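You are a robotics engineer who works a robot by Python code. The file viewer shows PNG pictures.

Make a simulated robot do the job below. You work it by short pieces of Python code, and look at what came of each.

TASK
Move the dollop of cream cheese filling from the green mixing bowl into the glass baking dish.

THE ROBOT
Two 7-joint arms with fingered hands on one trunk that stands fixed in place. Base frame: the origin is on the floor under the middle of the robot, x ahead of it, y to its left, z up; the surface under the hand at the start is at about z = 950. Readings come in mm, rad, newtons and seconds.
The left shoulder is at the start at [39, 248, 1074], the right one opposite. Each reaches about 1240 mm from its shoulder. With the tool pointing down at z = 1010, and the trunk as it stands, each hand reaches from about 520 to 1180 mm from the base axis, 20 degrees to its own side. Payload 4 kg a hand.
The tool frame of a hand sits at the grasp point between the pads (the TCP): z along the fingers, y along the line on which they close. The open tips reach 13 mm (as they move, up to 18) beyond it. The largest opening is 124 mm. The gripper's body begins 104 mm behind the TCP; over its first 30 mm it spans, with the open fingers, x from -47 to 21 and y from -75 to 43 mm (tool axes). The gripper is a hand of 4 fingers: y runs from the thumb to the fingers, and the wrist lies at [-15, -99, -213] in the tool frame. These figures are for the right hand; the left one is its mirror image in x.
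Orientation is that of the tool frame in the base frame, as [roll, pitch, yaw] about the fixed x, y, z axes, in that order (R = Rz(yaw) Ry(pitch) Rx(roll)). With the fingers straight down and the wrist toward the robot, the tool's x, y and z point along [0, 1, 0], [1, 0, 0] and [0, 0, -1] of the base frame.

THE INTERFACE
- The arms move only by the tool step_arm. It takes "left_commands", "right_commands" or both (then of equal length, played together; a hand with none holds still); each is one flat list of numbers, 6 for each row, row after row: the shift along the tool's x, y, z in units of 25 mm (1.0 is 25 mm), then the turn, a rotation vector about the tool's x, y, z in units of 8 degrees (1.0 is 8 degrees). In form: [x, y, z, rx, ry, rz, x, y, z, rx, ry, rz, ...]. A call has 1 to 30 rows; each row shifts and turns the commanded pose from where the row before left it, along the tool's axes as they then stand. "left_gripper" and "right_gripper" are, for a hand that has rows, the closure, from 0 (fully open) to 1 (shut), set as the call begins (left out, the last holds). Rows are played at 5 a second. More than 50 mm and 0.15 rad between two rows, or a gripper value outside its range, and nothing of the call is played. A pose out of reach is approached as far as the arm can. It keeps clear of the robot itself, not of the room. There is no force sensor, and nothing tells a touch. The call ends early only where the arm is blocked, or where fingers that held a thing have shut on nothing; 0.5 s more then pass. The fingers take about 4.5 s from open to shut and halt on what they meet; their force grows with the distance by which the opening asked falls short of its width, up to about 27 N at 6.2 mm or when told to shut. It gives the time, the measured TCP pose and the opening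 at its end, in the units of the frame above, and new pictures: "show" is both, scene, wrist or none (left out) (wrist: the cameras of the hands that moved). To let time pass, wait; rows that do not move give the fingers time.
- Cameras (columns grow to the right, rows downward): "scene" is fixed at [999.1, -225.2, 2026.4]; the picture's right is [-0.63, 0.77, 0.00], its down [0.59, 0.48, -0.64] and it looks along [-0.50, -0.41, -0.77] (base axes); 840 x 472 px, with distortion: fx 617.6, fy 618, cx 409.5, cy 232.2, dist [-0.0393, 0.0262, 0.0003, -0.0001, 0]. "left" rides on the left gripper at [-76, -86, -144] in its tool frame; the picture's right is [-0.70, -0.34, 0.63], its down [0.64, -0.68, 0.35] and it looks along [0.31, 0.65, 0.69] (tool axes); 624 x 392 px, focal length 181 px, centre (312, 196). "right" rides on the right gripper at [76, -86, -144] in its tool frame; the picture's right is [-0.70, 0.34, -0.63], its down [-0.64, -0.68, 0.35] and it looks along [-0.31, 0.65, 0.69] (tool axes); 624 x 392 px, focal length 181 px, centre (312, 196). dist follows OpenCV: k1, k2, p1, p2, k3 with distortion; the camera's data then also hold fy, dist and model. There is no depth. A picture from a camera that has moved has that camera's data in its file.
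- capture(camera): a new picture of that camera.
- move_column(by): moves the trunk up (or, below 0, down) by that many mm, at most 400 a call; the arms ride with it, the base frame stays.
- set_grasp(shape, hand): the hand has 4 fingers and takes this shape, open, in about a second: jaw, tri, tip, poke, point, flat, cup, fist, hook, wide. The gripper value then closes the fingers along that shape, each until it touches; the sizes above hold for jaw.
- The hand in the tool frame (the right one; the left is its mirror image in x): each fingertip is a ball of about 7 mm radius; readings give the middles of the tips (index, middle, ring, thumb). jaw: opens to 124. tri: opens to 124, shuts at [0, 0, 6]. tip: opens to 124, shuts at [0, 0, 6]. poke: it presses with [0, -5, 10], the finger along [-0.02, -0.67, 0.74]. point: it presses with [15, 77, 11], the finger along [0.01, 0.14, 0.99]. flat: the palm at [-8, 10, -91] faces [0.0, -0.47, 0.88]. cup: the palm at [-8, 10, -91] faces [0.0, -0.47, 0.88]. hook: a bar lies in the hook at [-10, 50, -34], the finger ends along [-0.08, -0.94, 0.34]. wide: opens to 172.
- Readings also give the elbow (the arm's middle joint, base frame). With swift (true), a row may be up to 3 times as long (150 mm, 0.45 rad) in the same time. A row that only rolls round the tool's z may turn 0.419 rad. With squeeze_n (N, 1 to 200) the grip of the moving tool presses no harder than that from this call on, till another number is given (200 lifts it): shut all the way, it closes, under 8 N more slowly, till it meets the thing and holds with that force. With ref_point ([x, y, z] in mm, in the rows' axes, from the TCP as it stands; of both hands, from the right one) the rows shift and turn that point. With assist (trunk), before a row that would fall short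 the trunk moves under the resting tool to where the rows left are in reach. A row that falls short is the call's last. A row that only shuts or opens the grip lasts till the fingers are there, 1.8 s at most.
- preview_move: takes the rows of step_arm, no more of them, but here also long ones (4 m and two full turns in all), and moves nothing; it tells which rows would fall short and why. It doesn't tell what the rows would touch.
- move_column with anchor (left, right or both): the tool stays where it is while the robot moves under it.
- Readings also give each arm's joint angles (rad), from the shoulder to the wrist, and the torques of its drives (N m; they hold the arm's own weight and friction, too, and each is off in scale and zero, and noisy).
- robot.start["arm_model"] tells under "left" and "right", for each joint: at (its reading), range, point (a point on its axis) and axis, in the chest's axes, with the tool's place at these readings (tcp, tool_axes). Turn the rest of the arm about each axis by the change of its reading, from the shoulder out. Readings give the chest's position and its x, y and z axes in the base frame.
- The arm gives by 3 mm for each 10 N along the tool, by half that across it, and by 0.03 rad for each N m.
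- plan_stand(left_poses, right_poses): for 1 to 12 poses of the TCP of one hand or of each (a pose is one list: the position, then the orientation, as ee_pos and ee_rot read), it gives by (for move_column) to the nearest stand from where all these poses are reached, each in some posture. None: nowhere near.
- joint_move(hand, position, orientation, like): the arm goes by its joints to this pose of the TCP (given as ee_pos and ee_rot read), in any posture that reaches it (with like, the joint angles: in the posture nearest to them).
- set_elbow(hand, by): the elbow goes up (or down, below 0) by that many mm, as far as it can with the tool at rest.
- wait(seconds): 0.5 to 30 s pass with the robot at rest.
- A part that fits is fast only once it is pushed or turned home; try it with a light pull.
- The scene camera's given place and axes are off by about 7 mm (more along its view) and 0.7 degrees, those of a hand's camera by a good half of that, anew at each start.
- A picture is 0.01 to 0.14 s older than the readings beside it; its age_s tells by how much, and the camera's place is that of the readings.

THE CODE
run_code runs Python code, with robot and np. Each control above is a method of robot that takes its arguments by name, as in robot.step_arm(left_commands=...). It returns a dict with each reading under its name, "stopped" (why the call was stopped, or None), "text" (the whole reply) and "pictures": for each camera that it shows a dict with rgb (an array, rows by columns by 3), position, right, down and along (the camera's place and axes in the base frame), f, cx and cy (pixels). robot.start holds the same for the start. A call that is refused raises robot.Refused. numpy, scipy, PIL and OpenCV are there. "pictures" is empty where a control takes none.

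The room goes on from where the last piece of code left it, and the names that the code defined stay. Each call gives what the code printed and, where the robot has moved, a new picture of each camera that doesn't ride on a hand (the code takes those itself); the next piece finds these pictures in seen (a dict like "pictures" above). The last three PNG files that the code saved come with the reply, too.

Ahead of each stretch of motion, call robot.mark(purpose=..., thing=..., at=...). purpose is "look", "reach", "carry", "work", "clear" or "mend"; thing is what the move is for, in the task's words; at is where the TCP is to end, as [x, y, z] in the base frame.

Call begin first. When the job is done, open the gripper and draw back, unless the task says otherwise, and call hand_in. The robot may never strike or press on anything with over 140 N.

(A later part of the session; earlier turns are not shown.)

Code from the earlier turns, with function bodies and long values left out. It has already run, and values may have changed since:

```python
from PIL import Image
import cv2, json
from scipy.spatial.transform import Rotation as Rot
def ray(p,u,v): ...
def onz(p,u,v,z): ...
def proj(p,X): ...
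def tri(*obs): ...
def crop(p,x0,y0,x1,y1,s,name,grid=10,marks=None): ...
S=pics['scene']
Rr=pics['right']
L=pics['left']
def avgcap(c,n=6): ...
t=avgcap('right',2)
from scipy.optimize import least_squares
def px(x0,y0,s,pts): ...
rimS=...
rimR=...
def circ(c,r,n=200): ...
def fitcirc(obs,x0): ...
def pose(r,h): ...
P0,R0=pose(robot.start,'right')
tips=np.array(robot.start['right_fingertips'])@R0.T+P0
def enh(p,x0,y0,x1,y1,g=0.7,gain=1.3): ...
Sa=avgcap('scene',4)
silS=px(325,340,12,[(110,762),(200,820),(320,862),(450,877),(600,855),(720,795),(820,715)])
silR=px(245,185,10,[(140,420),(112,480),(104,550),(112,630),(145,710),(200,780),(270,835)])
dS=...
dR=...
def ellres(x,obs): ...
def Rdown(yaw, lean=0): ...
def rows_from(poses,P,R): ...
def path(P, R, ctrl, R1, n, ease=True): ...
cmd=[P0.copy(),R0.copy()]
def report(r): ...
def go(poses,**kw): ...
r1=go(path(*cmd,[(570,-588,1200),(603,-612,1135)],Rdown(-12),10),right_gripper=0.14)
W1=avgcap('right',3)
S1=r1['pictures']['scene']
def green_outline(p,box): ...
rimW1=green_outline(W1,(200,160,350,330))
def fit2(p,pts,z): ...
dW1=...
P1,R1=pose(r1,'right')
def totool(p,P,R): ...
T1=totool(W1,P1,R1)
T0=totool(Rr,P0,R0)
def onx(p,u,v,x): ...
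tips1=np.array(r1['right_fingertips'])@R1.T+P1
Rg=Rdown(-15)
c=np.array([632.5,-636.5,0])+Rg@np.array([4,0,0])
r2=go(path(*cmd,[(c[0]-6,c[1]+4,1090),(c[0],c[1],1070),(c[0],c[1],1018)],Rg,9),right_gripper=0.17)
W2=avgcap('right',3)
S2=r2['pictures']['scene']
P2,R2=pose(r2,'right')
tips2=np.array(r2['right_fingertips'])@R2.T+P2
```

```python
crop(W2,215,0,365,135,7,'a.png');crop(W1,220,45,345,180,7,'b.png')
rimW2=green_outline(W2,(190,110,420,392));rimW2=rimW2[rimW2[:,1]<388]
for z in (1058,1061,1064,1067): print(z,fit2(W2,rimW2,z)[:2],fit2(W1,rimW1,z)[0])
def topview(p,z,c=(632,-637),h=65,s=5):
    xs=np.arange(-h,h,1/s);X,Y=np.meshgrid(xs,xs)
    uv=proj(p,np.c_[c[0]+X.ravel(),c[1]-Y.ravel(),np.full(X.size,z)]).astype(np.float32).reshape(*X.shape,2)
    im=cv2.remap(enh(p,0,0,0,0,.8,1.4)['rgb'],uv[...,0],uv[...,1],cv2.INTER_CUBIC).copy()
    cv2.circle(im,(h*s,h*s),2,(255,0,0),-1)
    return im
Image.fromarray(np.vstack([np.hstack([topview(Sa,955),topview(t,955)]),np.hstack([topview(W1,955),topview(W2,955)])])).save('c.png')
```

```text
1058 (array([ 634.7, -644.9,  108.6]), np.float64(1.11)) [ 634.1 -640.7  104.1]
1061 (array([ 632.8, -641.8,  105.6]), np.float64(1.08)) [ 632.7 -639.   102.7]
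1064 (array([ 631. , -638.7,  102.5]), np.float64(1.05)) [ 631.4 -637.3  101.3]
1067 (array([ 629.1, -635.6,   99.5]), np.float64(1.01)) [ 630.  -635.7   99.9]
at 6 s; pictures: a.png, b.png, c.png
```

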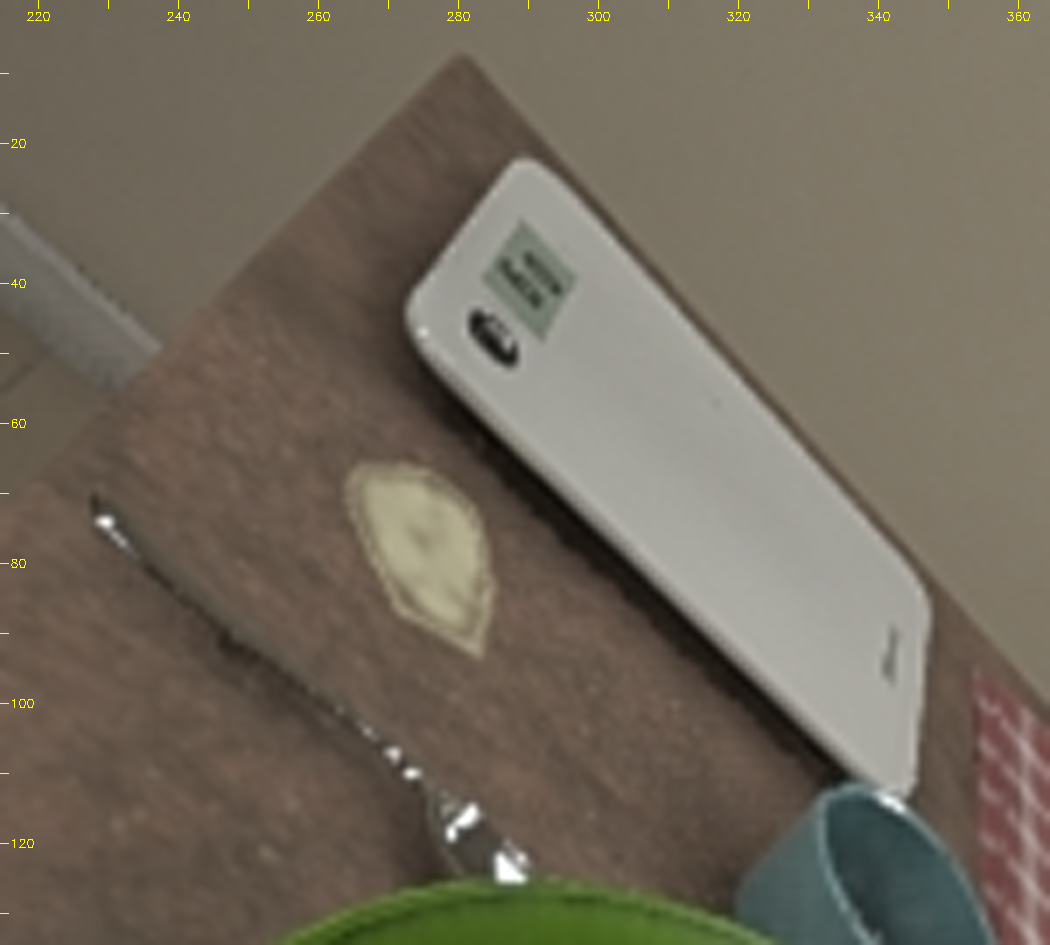

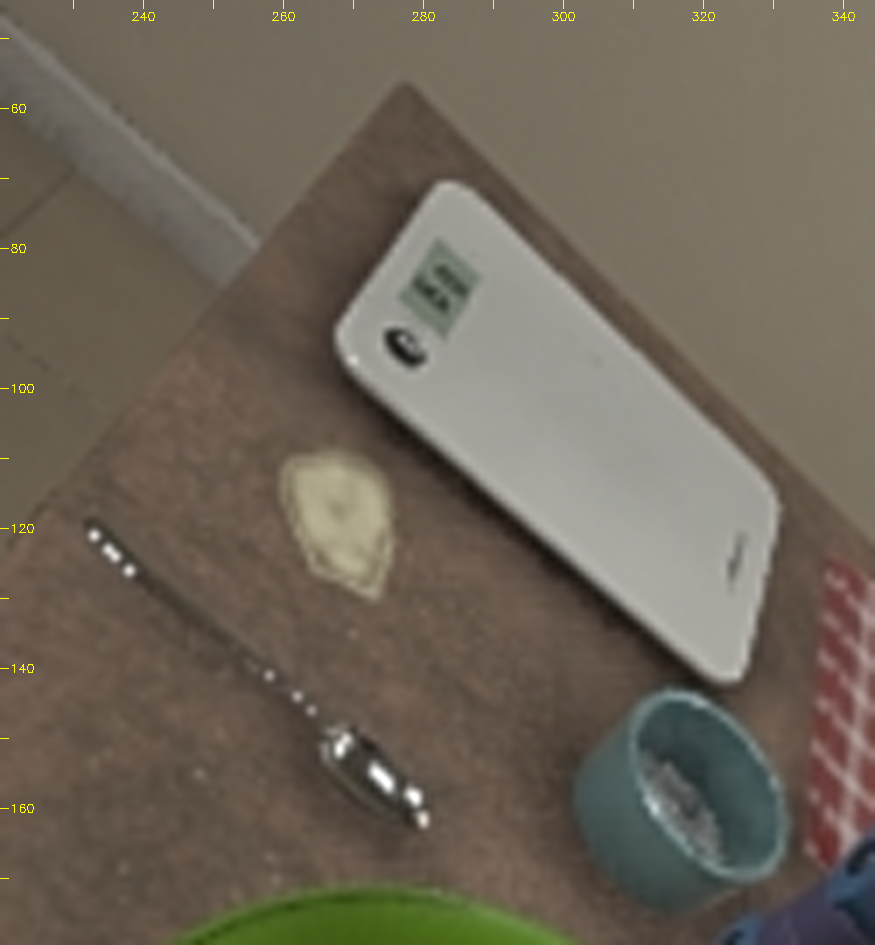

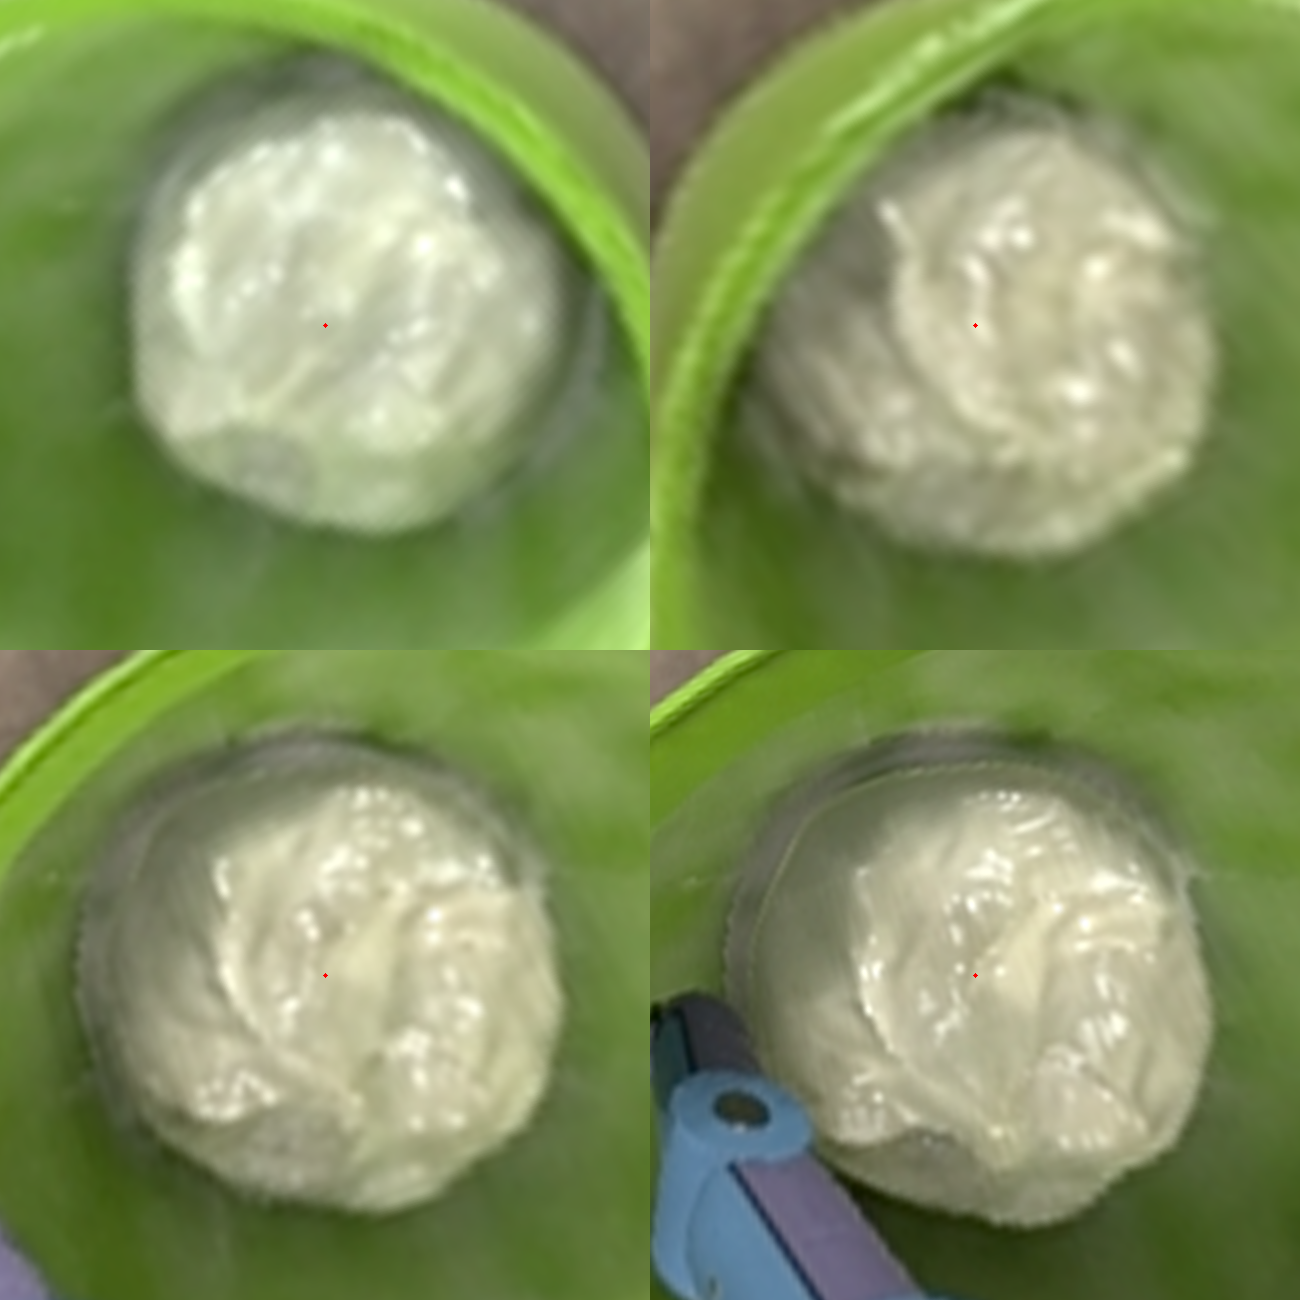

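```python
PL,RL=pose(robot.start,'left')
def adj(p,e,R=np.eye(3)):
    q=dict(p);M=Rot.from_rotvec(R@e[3:6]).as_matrix();q['position']=p['position']+R@e[:3]
    for k in('right','down','along'):q[k]=M@p[k]
    return q
rimW2c=np.array([q for q in rimW2 if abs(np.linalg.norm(onz(W2,*q,1067)[:2]-[629.1,-635.6])-99.5)<1.5])
pts_obs={ # name: (on counter?, obs)
 'corner':(1,{'R0':(308.3,112.6),'W1':(277.5,55.8),'W2':(280.7,6.6),'L':(424.8,52)}),
 'stain':(1,{'R0':(295.5,156.3),'W1':(268,117.3),'W2':(274.8,76.6),'L':(568,40)}),
 'staintip':(1,{'R0':(297.5,166),'W1':(273,130.3),'W2':(283,93.4)}),
 'speck':(1,{'W1':(248,155),'W2':(253,121.5)}),
 'button':(0,{'R0':(304.3,141.3),'W1':(277.5,94),'W2':(285,47.8),'L':(518.5,32)}),
 'spoonend':(0,{'R0':(273.2,157),'W1':(232,119),'W2':(227.8,70.6),'L':(588,76.5)}),
 'bluespoon':(0,{'R0':(398,337),'W1':(431.5,329),'S':(201,212.5),'W2':(487,340)}),
}
tipobs=[('R0',tips,[(317.5,189),(326.5,197.5),(338,203.7),None]),('W1',tips1,[(315,194),(324.5,202.3),(336,209),None]),('W2',tips2,[(314.7,195.2),(324,203.3),(336,209.5),None]),
        ('S',tips,[None,None,(428,297.5),(479,237)]),('S',tips1,[None,None,(351.5,352),(408,308.7)]),('S',tips2,[None,None,(336,388),(389,350)])]
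names=list(pts_obs)
def cams(x):
    return {'S':adj(S,x[0:6]),'R0':adj(adj(Rr,x[6:12],R0),x[18:24]),'W1':adj(adj(W1,x[6:12],R1),x[24:30]),'W2':adj(adj(W2,x[6:12],R2),x[30:36]),'L':adj(L,x[12:18],RL)}
def res(x):
    C=cams(x);out=[x[0:3]/6,x[3:6]/.009,x[6:9]/2.5,x[9:12]/.005,x[12:15]/2.5,x[15:18]/.005]
    for i in (18,24,30): out+=[x[i:i+3]/.5,x[i+3:i+6]/.0015]
    rim=x[36:40];zc=x[40]
    for k,pp,sg in(('S',rimS,2.5),('R0',rimR,2.5),('W1',rimW1[::3],1),('W2',rimW2c[::3],.8)):
        out.append([(np.linalg.norm(onz(C[k],u,v,rim[2])[:2]-rim[:2])-rim[3])/sg for u,v in pp])
    for i,n in enumerate(names):
        X=x[41+3*i:44+3*i];on,ob=pts_obs[n]
        if on: out.append([(X[2]-zc)/.5])
        for k,uv in ob.items(): out.append((proj(C[k],X)[0]-uv)/(.6 if n!='bluespoon' else 1.2))
    for k,T,ob in tipobs:
        for X,uv in zip(T,ob):
            if uv: out.append((proj(C[k],X)[0]-uv)/1.)
    return np.concatenate(out)
C0=cams(np.zeros(36))
x0=np.r_[np.zeros(36),630,-636,1066,100,948,np.concatenate([tri(*[(C0[k],*uv) for k,uv in pts_obs[n][1].items()])[0] for n in names])]
sol=least_squares(res,x0,loss='soft_l1',x_scale='jac');x=sol.x
sd=np.sqrt(np.diag(np.linalg.inv(sol.jac.T@sol.jac)))
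print('rms',np.sqrt(np.mean(sol.fun**2)))
for i in (0,6,12):print(x[i:i+3],np.degrees(x[i+3:i+6]).round(2).tolist())
print('rim',x[36:40],sd[36:40],'counter',x[40],sd[40]);print(dict(zip(names,x[41:].reshape(-1,3))))
C=cams(x);eS=x[0:6];eR=x[6:12]
Sc=adj(Sa,eS)
Image.fromarray(np.vstack([np.hstack([topview(Sc,955),topview(C['R0'],955)]),np.hstack([topview(C['W1'],955),topview(C['W2'],955)])])).save('c.png')
base=px(190,170,6,[(315,500),(322,570),(365,645),(430,700),(330,410),(370,340),(420,290),(470,265)])
floor=px(190,170,6,[(272,490),(280,580),(320,655),(390,720),(450,737),(295,390),(345,310),(410,262),(480,248)])
for z in (948,952,956,960): print(z,fit2(C['W2'],base,z)[:2],fit2(C['W2'],floor,z)[:2],fit2(Sc,dS,z)[:2])
```

```text
rms 2.1997919588952466
[-2.7 -8.8  2.8] [0.27, 0.21, -0.19]
[ 2.2 -0.5 -1. ] [0.01, 0.02, -0.12]
[-0.6  0.6 -0. ] [-0.29, -0.03, 0.25]
rim [ 630.5 -634.1 1066.7  100.6] [1.  1.  1.3 0.5] counter 949.382391675894 2.8647097479765993
{'corner': array([1243. , -463. ,  949.2]), 'stain': array([ 951.5, -536.2,  949.5]), 'staintip': array([ 923.7, -563.1,  949.4]), 'speck': array([ 806.8, -540.8,  949.4]), 'button': array([1033.5, -525.1,  969.4]), 'spoonend': array([ 867.7, -474.4,  951.1]), 'bluespoon': array([  584.7, -1145.7,  1025.6])}
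948 (array([ 635.3, -642.4,   49. ]), np.float64(0.53)) (array([ 633.6, -636.8,   51.5]), np.float64(0.4)) (array([ 624.2, -640.6,   44.4]), np.float64(1.01))
952 (array([ 634. , -640.4,   48.1]), np.float64(0.52)) (array([ 632.4, -634.8,   50.6]), np.float64(0.39)) (array([ 625.6, -639.1,   44.2]), np.float64(1.0))
956 (array([ 632.8, -638.3,   47.2]), np.float64(0.51)) (array([ 631.2, -632.9,   49.6]), np.float64(0.38)) (array([ 627. , -637.6,   44. ]), np.float64(1.0))
960 (array([ 631.6, -636.3,   46.3]), np.float64(0.51)) (array([ 630.1, -631. ,   48.7]), np.float64(0.37)) (array([ 628.4, -636.1,   43.9]), np.float64(1.0))
at 6 s; pictures: c.png
```

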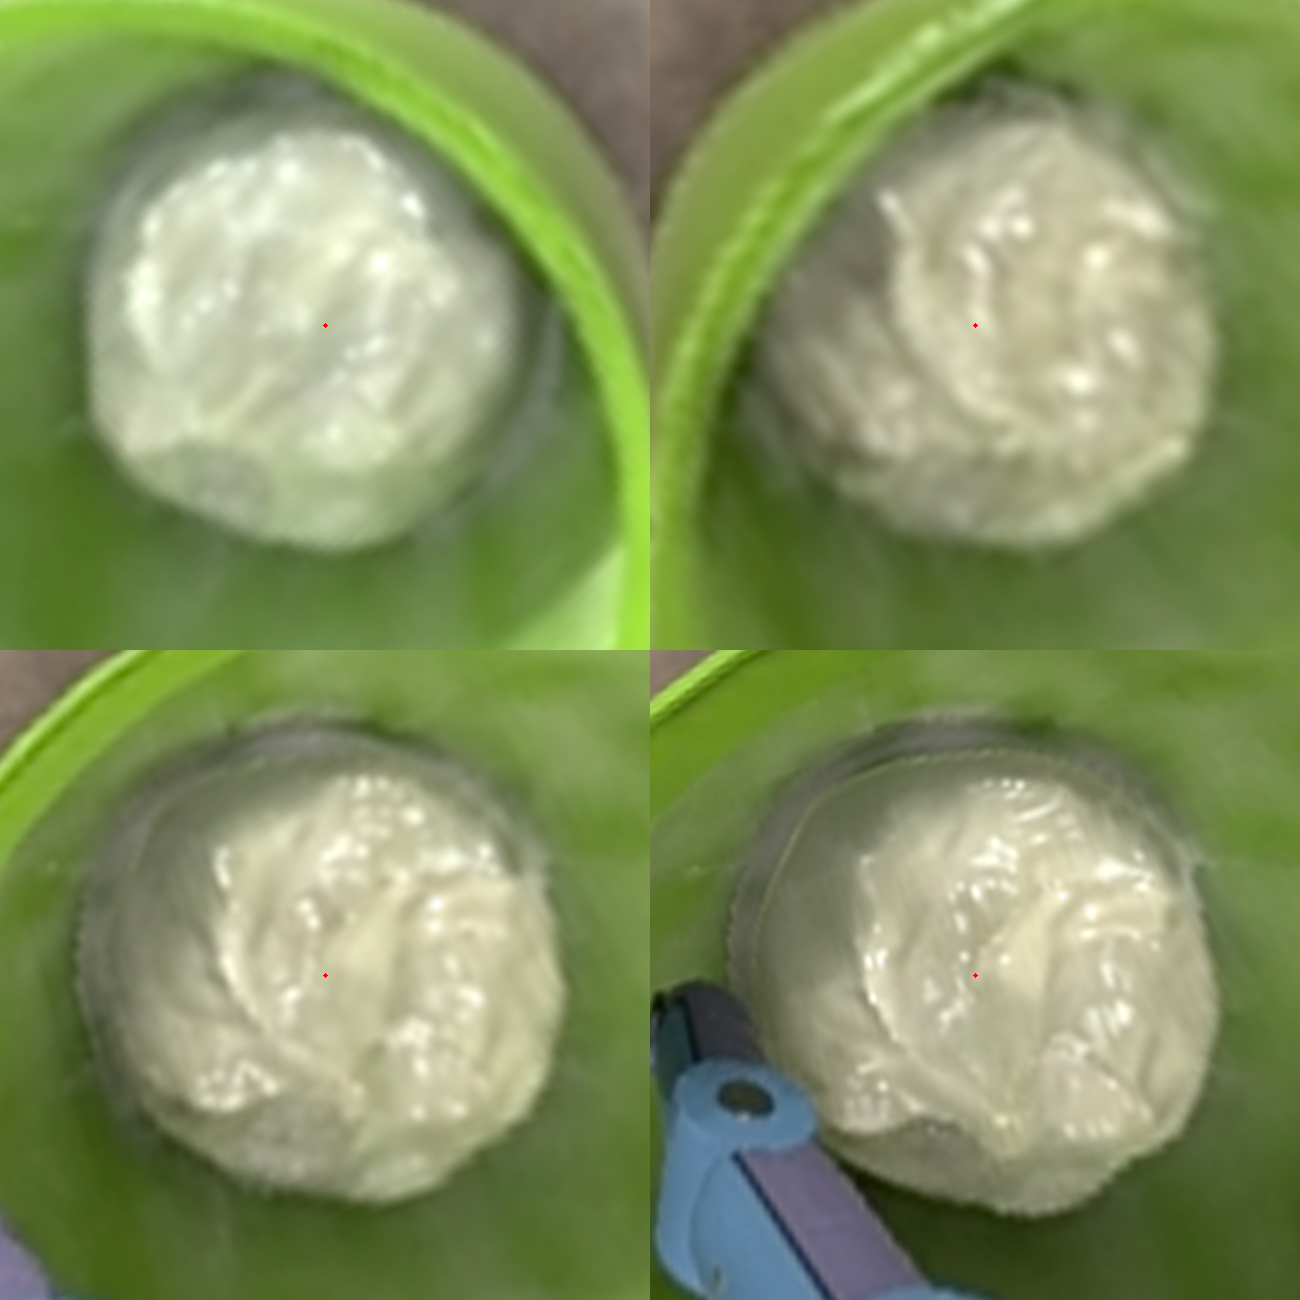

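```python
for k,pts in (('S',silS),('R0',silR)):
    print([(z,round(float(np.min([np.linalg.norm(onz(C[k],u,v,z)[:2]-x[36:38]) for u,v in pts])),1)) for z in range(955,1030,5)])
goal=np.array([631.2,-634,971])+Rg@np.array([5,0,0])
robot.mark(purpose='reach',thing='dollop of cream cheese filling',at=goal.round().tolist())
r3=go(path(*cmd,[cmd[0]+goal-P2],Rg,7),right_gripper=0.23)
def wrist(r,n=2):
    P,R=pose(r,'right');return adj(avgcap('right',n),eR,R),np.array(r['right_fingertips'])@R.T+P
W3,tips3=wrist(r3);S3=adj(r3['pictures']['scene'],eS);print(tips3)
crop(enh(W3,0,0,0,0,.85,1.4),215,160,385,330,6,'b.png',grid=10,marks=[(proj(W3,tips3),(255,0,0)),(proj(W3,circ([631,-634,964],43,30)),(255,0,255))])
crop(enh(S3,0,0,0,0,.85,1.2),295,280,435,420,7,'c.png',marks=[(proj(S3,tips3),(255,0,0)),(rimS,(255,0,255))])
```

```text
[(955, 64.6), (960, 66.8), (965, 69.0), (970, 71.2), (975, 73.1), (980, 75.1), (985, 76.8), (990, 78.5), (995, 80.2), (1000, 81.9), (1005, 83.5), (1010, 85.0), (1015, 86.6), (1020, 88.3), (1025, 89.9)]
[(955, 63.7), (960, 65.8), (965, 68.0), (970, 70.2), (975, 72.3), (980, 74.0), (985, 75.4), (990, 76.9), (995, 78.5), (1000, 80.1), (1005, 81.8), (1010, 83.5), (1015, 85.2), (1020, 87.0), (1025, 88.8)]
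stopped None
clock 7.4
right_ee_pos [632.3, -631.1, 979.0]
right_ee_rot [3.13, 0.003, 1.309]
right_opening 89.8
right_fingertips [[8.0, 54.4, 4.8], [-9.1, 51.6, 5.5], [-25.3, 52.0, 1.3], [-0.8, -42.7, 9.0]]
right_joint angles [0.222, 1.738, 0.038, 1.95, 1.344, -1.105, 0.733]
right_joint torques [4.21, 36.61, 4.19, -3.42, 0.9, -1.96, 0.34]
right_elbow [66.9, -759.9, 1164.7]
err [-1.4  1.6 11. ]
2.931111547182976
[[ 687.  -637.5  974.8]
 [ 679.8 -653.3  974.1]
 [ 676.  -669.   978.4]
 [ 590.9 -620.9  969.5]]
at 7 s; pictures: scene, b.png, c.png
```

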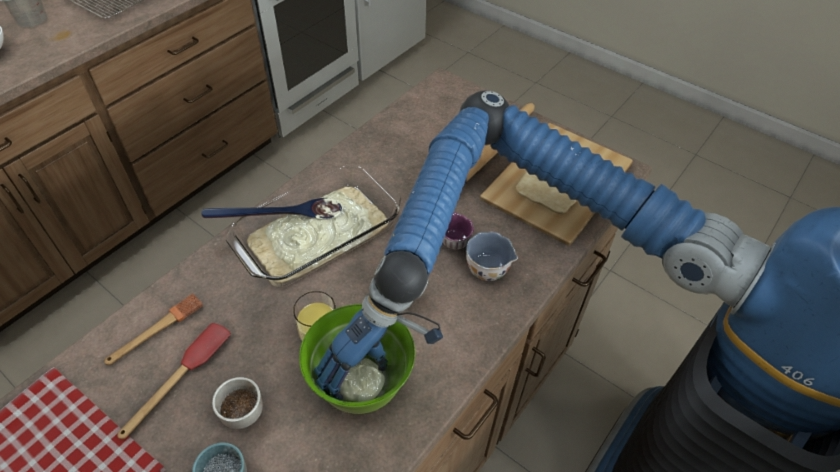

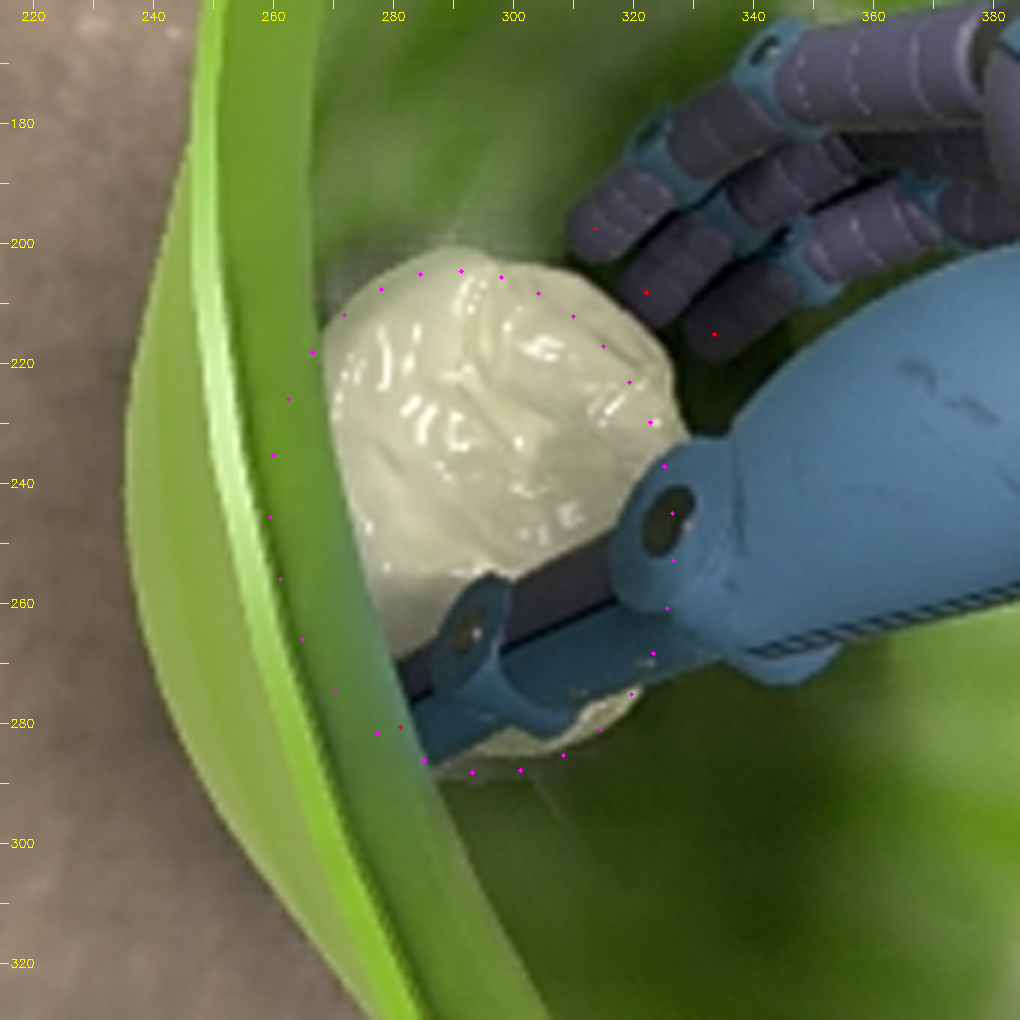

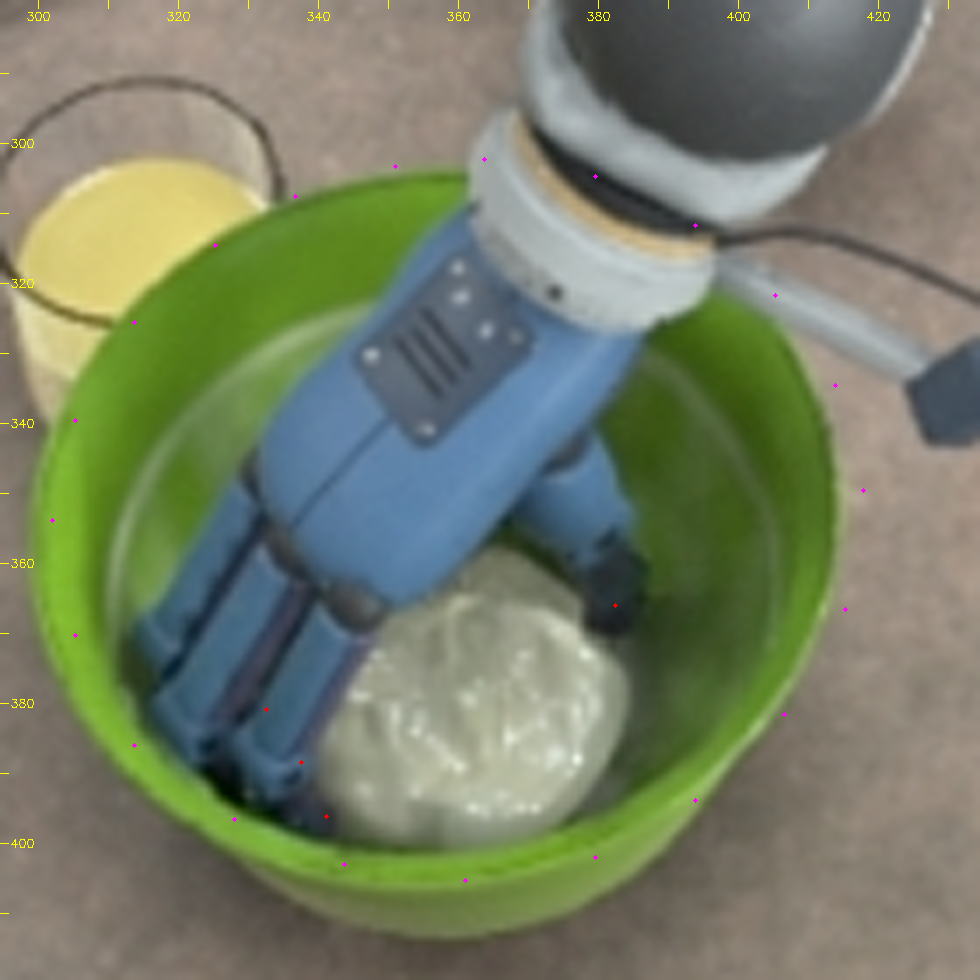

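```python
AM=robot.start['arm_model']['right']
def fk(r):
    q=np.array(r['right_joint angles'])-AM['at'];pts=[np.array(p,float) for p in AM['point']]+[np.array(AM['tcp'],float)];ax=[np.array(a,float) for a in AM['axis']]
    for i in range(7):
        M=Rot.from_rotvec(ax[i]/np.linalg.norm(ax[i])*q[i]).as_matrix()
        for j in range(i+1,8):
            pts[j]=pts[i]+M@(pts[j]-pts[i])
            if j<7: ax[j]=M@ax[j]
    A=np.array(r['chest axes']).T;c=np.array(r['chest position'])
    return [c+A@p for p in pts],[A@a for a in ax]
def force(r,rb):
    pts,ax=fk(r);J=np.array([np.cross(a,pts[7]-p)/1000 for p,a in zip(pts,ax)])
    dt=np.array(r['right_joint torques'])-rb['right_joint torques'];w=np.array([1/2,1/2,1/1.5,1/1.5,1/.3,1/.3,1/.3])
    F=np.linalg.lstsq(J*w[:,None],-dt*w,rcond=None)[0];return F,(J@F+dt)
print(fk(r3)[0][7],force(r3,r2))
rc=robot.capture(camera='scene');report(rc)
def bowlpos(p):
    h=green_outline(p,(270,280,450,440));P=np.array([onz(p,u,v,1066.7)[:2] for u,v in h if v<385])
    s=least_squares(lambda c:np.linalg.norm(P-c[:2],axis=1)-c[2],[632,-635,100],loss='cauchy');return s.x
print('bowl',bowlpos(Sc),bowlpos(S3))
sil3=px(215,160,6,[(165,250),(135,360),(124,480),(135,600),(175,720),(240,840)])
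b=bowlpos(S3)-bowlpos(Sc)+[630.5,-634.1,0]
print([(z,round(float(np.min([np.linalg.norm(onz(W3,u,v,z)[:2]-b[:2]) for u,v in sil3])),1)) for z in range(950,1030,5)])
for n,uv in dict(midPIP=(322,383),ringPIP=(333,389),idxPIP=(318,371)).items():
    X=onz(S3,*uv,1020);print(n,X,np.linalg.norm(X[:2]-b[:2]))
print(np.linalg.norm(tips3[:,:2]-b[:2],axis=1))
Image.fromarray(W3['rgb']).resize((1248,784),Image.LANCZOS).save('a.png')
Image.fromarray(np.hstack([topview(S3,968,h=75,s=4),topview(W3,968,h=75,s=4)])).save('c.png')
```

```text
[ 627.7 -627.7  987.2] (array([ 3.2,  0.4, 18. ]), array([-2.9,  1.8,  0.9, -0.5,  0. ,  0. ,  0.1]))
stopped None
clock None
right_ee_pos None
right_ee_rot None
right_opening None
right_fingertips None
right_joint angles None
right_joint torques None
right_elbow None
bowl [ 631.1 -634.9  101.9] [ 636.5 -637.2  101.5]
[(950, 63.7), (955, 65.5), (960, 67.2), (965, 69.0), (970, 70.7), (975, 72.4), (980, 74.1), (985, 75.7), (990, 77.2), (995, 78.4), (1000, 79.6), (1005, 80.9), (1010, 82.2), (1015, 83.6), (1020, 85.1), (1025, 86.6)]
midPIP [ 703.5 -663.4 1020. ] 72.74046932868288
ringPIP [ 699.5 -640.4 1020. ] 63.66099957648215
idxPIP [ 691.2 -685.4 1020. ] 73.78529442033312
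[51.  47.  51.6 47.6]
at 7 s; pictures: a.png, c.png
```

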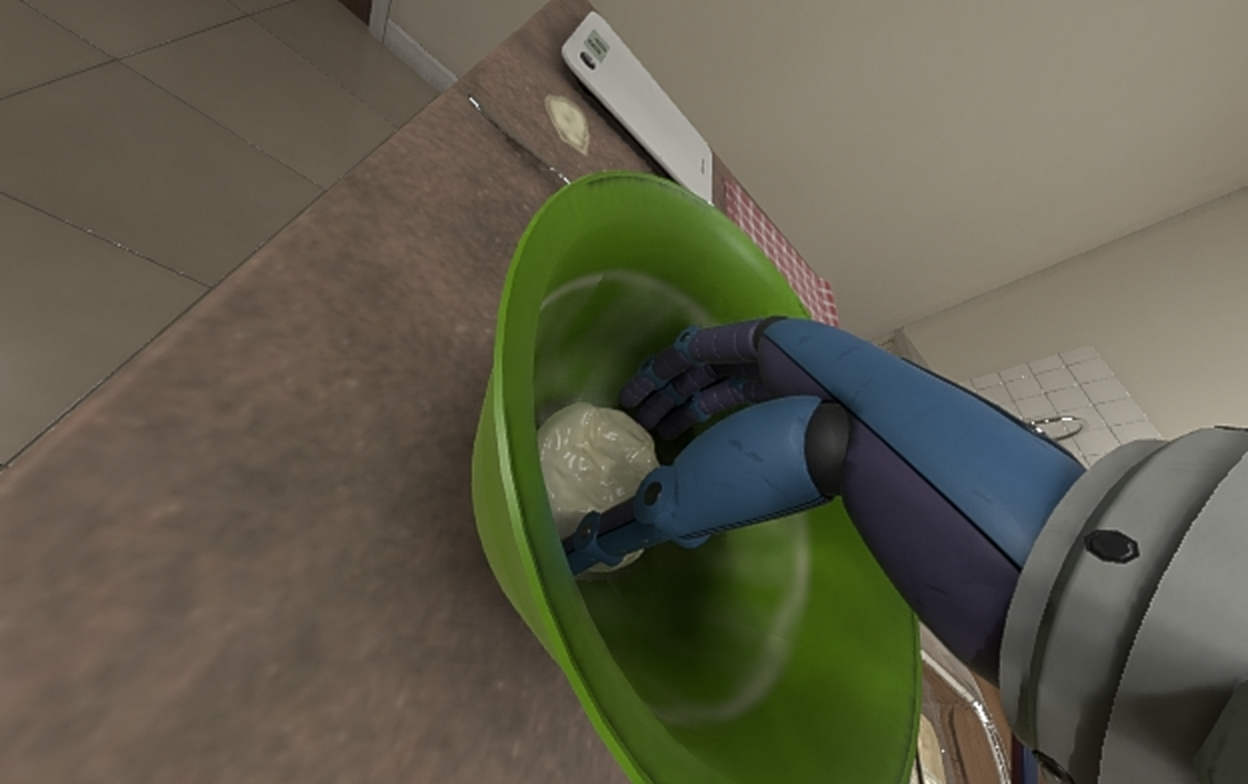

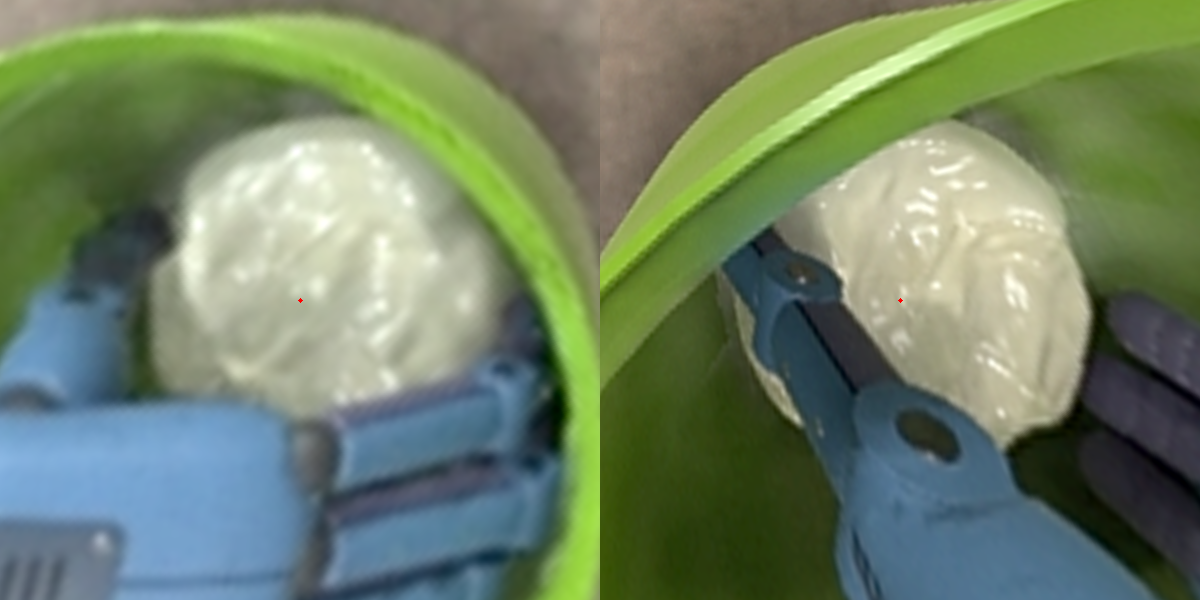

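```python
tipobs=tipobs[:3]+[('S',tips,[(428,297.5),None,None,(479,237)]),('S',tips1,[(351.5,352),None,None,(408,308.7)]),('S',tips2,[(336,388),None,None,(389,350)])]
sol=least_squares(res,x0,loss='soft_l1',x_scale='jac');x=sol.x
sd=np.sqrt(np.diag(np.linalg.inv(sol.jac.T@sol.jac)))
print('rms',np.sqrt(np.mean(sol.fun**2)))
for i in (0,6,12):print(x[i:i+3],np.degrees(x[i+3:i+6]).round(2).tolist())
print('rim',x[36:40],sd[36:40],'counter',x[40],sd[40]);print(dict(zip(names,x[41:].reshape(-1,3))))
C=cams(x);eS=x[0:6];eR=x[6:12];Sc=adj(Sa,eS)
for z in (952,956,960,964,968): print(z,fit2(C['W2'],base,z)[:2],fit2(C['W2'],floor,z)[:2],fit2(Sc,dS,z)[:2])
W3,tips3=wrist(r3);S3=adj(r3['pictures']['scene'],eS)
b=bowlpos(S3)-bowlpos(Sc)+[x[36],x[37],0];print(b,np.linalg.norm(tips3[:,:2]-b[:2],axis=1))
for k,pts,cc in (('S',silS,x[36:38]),('R0',silR,x[36:38]),(W3,sil3,b[:2])):
    p=C[k] if isinstance(k,str) else k
    print([(z,round(float(np.min([np.linalg.norm(onz(p,u,v,z)[:2]-cc) for u,v in pts])),1)) for z in range(955,1030,5)])
Image.fromarray(np.vstack([np.hstack([topview(Sc,960),topview(C['R0'],960)]),np.hstack([topview(C['W1'],960),topview(C['W2'],960)])])).save('c.png')
crop(enh(adj(avgcap('scene',4),eS),0,0,0,0,.6,1.1),310,335,410,415,11,'a.png',marks=[(proj(S3,tips3),(255,0,0))])
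```

```text
rms 0.3566809272069946
[-6.  -2.8 -3.9] [0.05, 0.34, 0.14]
[ 2.8 -1.5 -1.9] [0.01, 0.08, -0.12]
[-0.5  0.3 -0.1] [-0.27, -0.03, 0.27]
rim [ 629.5 -632.5 1068.   100.2] [0.8 0.9 1.1 0.5] counter 950.8359381692828 2.7967514930673687
{'corner': array([1240.8, -461.9,  950.7]), 'stain': array([ 950.1, -534.9,  951. ]), 'staintip': array([ 922.1, -561.8,  950.9]), 'speck': array([ 805.5, -539.5,  950.8]), 'button': array([1031.9, -523.9,  970.8]), 'spoonend': array([ 866.5, -473.3,  952.5]), 'bluespoon': array([  584.1, -1144.6,  1025.9])}
952 (array([ 633.5, -639.6,   48.3]), np.float64(0.53)) (array([ 631.9, -634.1,   50.8]), np.float64(0.39)) (array([ 623.7, -637.7,   44.1]), np.float64(1.0))
956 (array([ 632.3, -637.6,   47.4]), np.float64(0.52)) (array([ 630.7, -632.2,   49.8]), np.float64(0.38)) (array([ 625.1, -636.2,   43.9]), np.float64(0.99))
960 (array([ 631.1, -635.6,   46.5]), np.float64(0.51)) (array([ 629.5, -630.3,   48.9]), np.float64(0.38)) (array([ 626.5, -634.6,   43.7]), np.float64(0.99))
964 (array([ 629.9, -633.6,   45.6]), np.float64(0.5)) (array([ 628.3, -628.3,   47.9]), np.float64(0.37)) (array([ 627.9, -633.1,   43.6]), np.float64(0.99))
968 (array([ 628.6, -631.5,   44.7]), np.float64(0.49)) (array([ 627.1, -626.4,   47. ]), np.float64(0.36)) (array([ 629.3, -631.6,   43.4]), np.float64(0.98))
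5.290467469038898
[ 634.9 -634.8   -0.3] [52.1 48.6 53.4 46.1]
[(955, 63.7), (960, 66.0), (965, 68.2), (970, 70.4), (975, 72.5), (980, 74.5), (985, 76.6), (990, 78.1), (995, 79.5), (1000, 81.0), (1005, 82.5), (1010, 84.1), (1015, 85.7), (1020, 87.4), (1025, 89.1)]
[(955, 63.0), (960, 65.2), (965, 67.3), (970, 69.5), (975, 71.7), (980, 73.2), (985, 74.7), (990, 76.2), (995, 77.7), (1000, 79.3), (1005, 80.9), (1010, 82.6), (1015, 84.4), (1020, 86.2), (1025, 88.0)]
[(955, 64.5), (960, 66.3), (965, 68.1), (970, 69.8), (975, 71.5), (980, 73.2), (985, 74.8), (990, 76.3), (995, 77.6), (1000, 78.8), (1005, 80.0), (1010, 81.3), (1015, 82.7), (1020, 84.2), (1025, 85.7)]
0.8176578894269573
at 7 s; pictures: c.png, a.png
```

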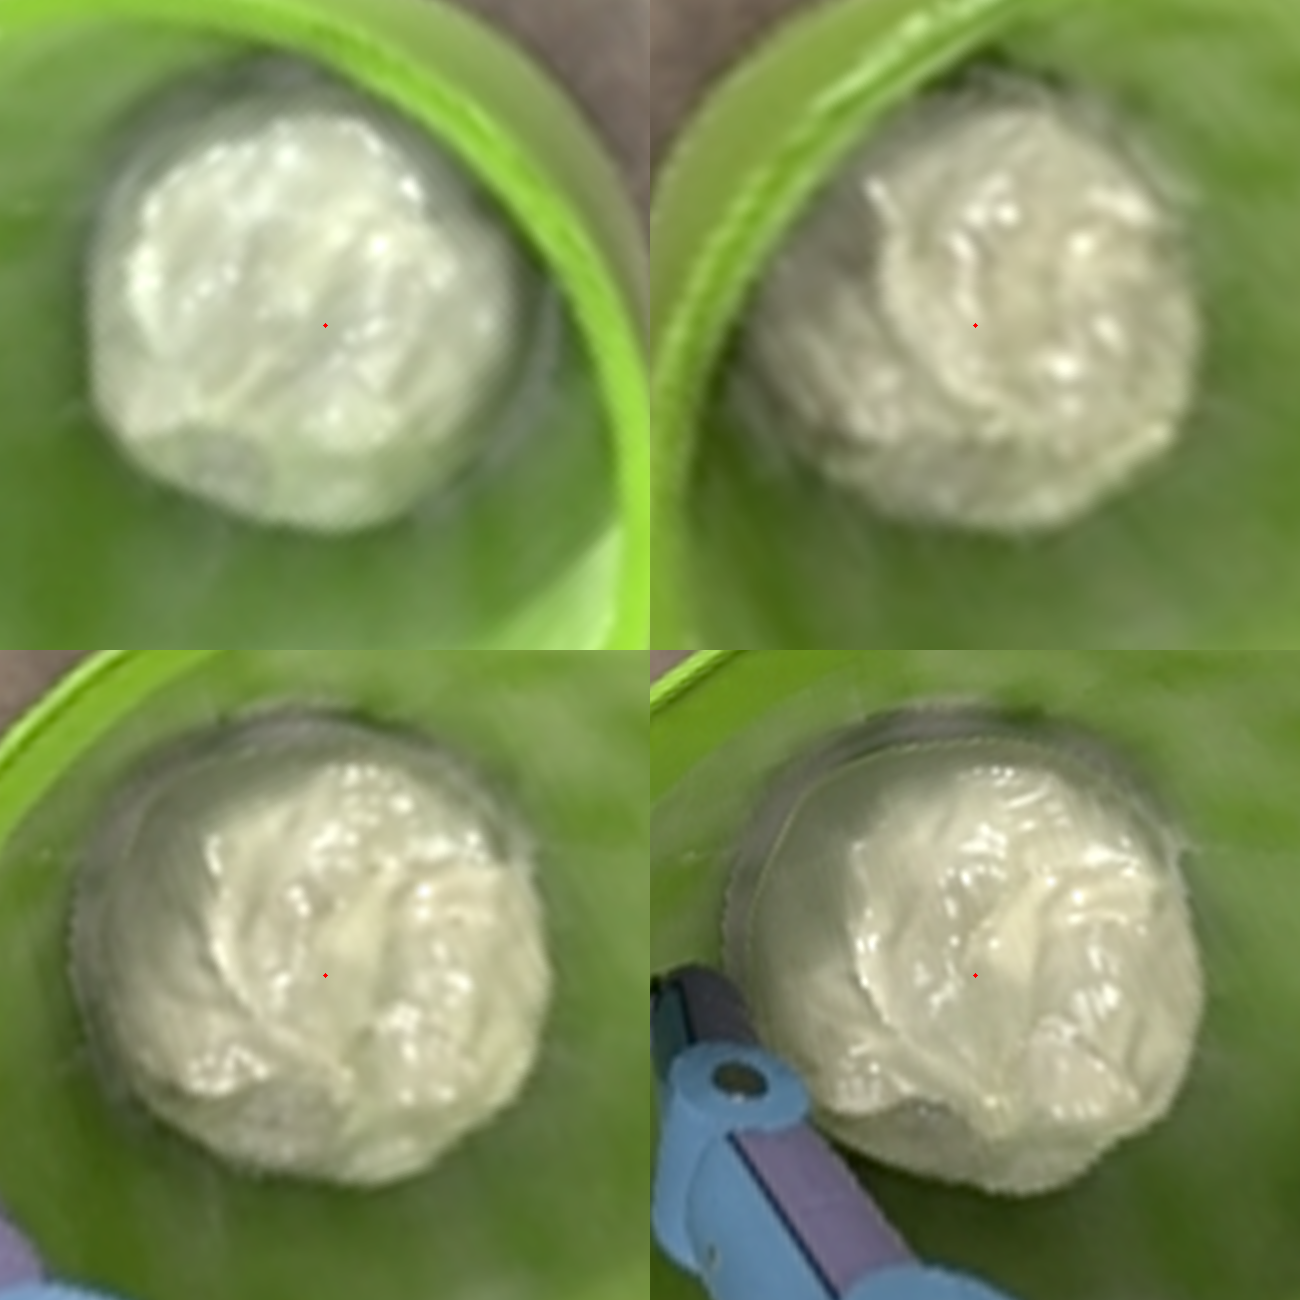

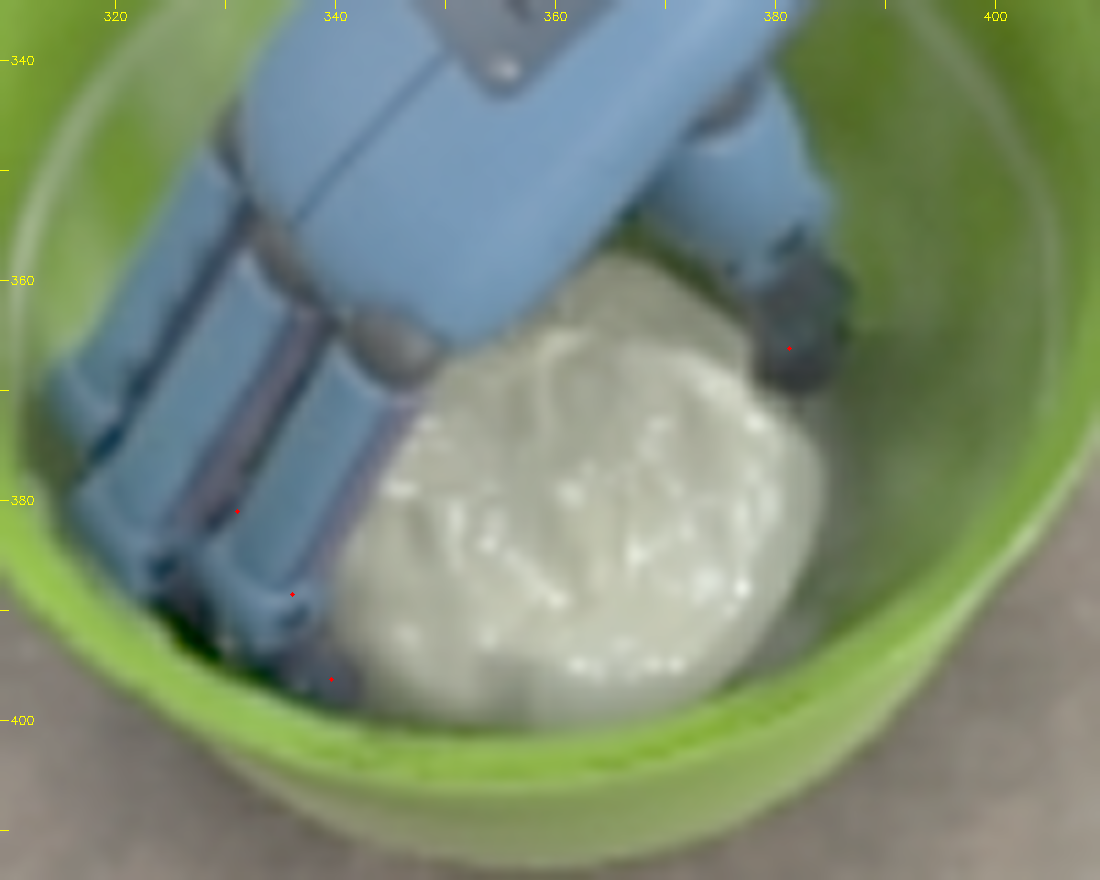

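```python
robot.mark(purpose='reach',thing='dollop of cream cheese filling',at=[632,-631,978])
p=cmd[0]+[0,0,5.5]
r4=go([(cmd[0]+[0,0,3],Rg)]+[(p,Rg)]*5,right_gripper=1.0,squeeze_n=8)
W4,tips4=wrist(r4);S4=adj(r4['pictures']['scene'],eS);print(tips4,force(r4,r2),bowlpos(S4)-bowlpos(Sc));print(r4['text'])
crop(enh(W4,0,0,0,0,.85,1.4),215,160,385,330,6,'b.png',grid=10,marks=[(proj(W4,tips4),(255,0,0))])
crop(enh(S4,0,0,0,0,.85,1.2),295,280,435,420,7,'c.png',marks=[(proj(S4,tips4),(255,0,0)),(rimS,(255,0,255))])
```

```text
stopped None
clock 9.1
right_ee_pos [631.0, -630.2, 977.2]
right_ee_rot [-3.14, 0.002, 1.313]
right_opening 56.4
right_fingertips [[8.2, 35.0, 4.8], [-9.1, 30.5, 6.5], [-25.3, 29.1, 0.9], [-0.5, -40.0, 5.6]]
right_joint angles [0.215, 1.742, 0.045, 1.95, 1.356, -1.107, 0.728]
right_joint torques [16.53, 41.45, 13.37, -2.47, 0.0, -0.26, 0.55]
right_elbow [68.8, -758.8, 1166.3]
err [-2.7  2.5  3.7]
7.521306198761556
[[ 666.9 -631.2  972.3]
 [ 658.2 -646.8  970.7]
 [ 652.7 -662.1  976.3]
 [ 592.2 -620.5  971.7]] (array([ 2.1, -0.8,  1.3]), array([-0.5,  0.5,  0.1,  1.8, -0.2, -0. ,  0. ])) [ 4.2 -3.  -0.3]
clock: 9.1
left_ee_pos: [763.3, -18.5, 1267.7]
left_ee_rot: [-3.139, -0.002, 1.572]
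left_opening: 124.0
left_shape: jaw
left_fingertips: [[-7.5, 68.9, 5.3], [8.6, 68.0, 4.7], [25.6, 69.2, 0.2], [-0.4, -68.8, 0.6]]
left_joint angles: [1.84, 0.232, -0.873, 1.496, 0.962, -2.018, 0.939]
left_joint torques: [46.43, -2.82, 10.7, -0.82, -0.44, -0.09, 0.26]
left_elbow: [545.6, 339.0, 1162.0]
right_ee_pos: [631.0, -630.2, 977.2]
right_ee_rot: [-3.14, 0.002, 1.313]
right_opening: 56.4
right_shape: jaw
right_fingertips: [[8.2, 35.0, 4.8], [-9.1, 30.5, 6.5], [-25.3, 29.1, 0.9], [-0.5, -40.0, 5.6]]
right_joint angles: [0.215, 1.742, 0.045, 1.95, 1.356, -1.107, 0.728]
right_joint torques: [16.53, 41.45, 13.37, -2.47, 0.0, -0.26, 0.55]
right_elbow: [68.8, -758.8, 1166.3]
right joints allow a turn about the tool's z of: [2.793, -3.491]
trunk travel left (down, up): [-237.0, 241.0]
chest position: [4.4, -2.9, 1077.7]
chest axes: [[0.9895, 0.0006, -0.1443], [0.0, 1.0, 0.0038], [0.1443, -0.0038, 0.9895]]
at 10 s; pictures: scene, b.png, c.png
```

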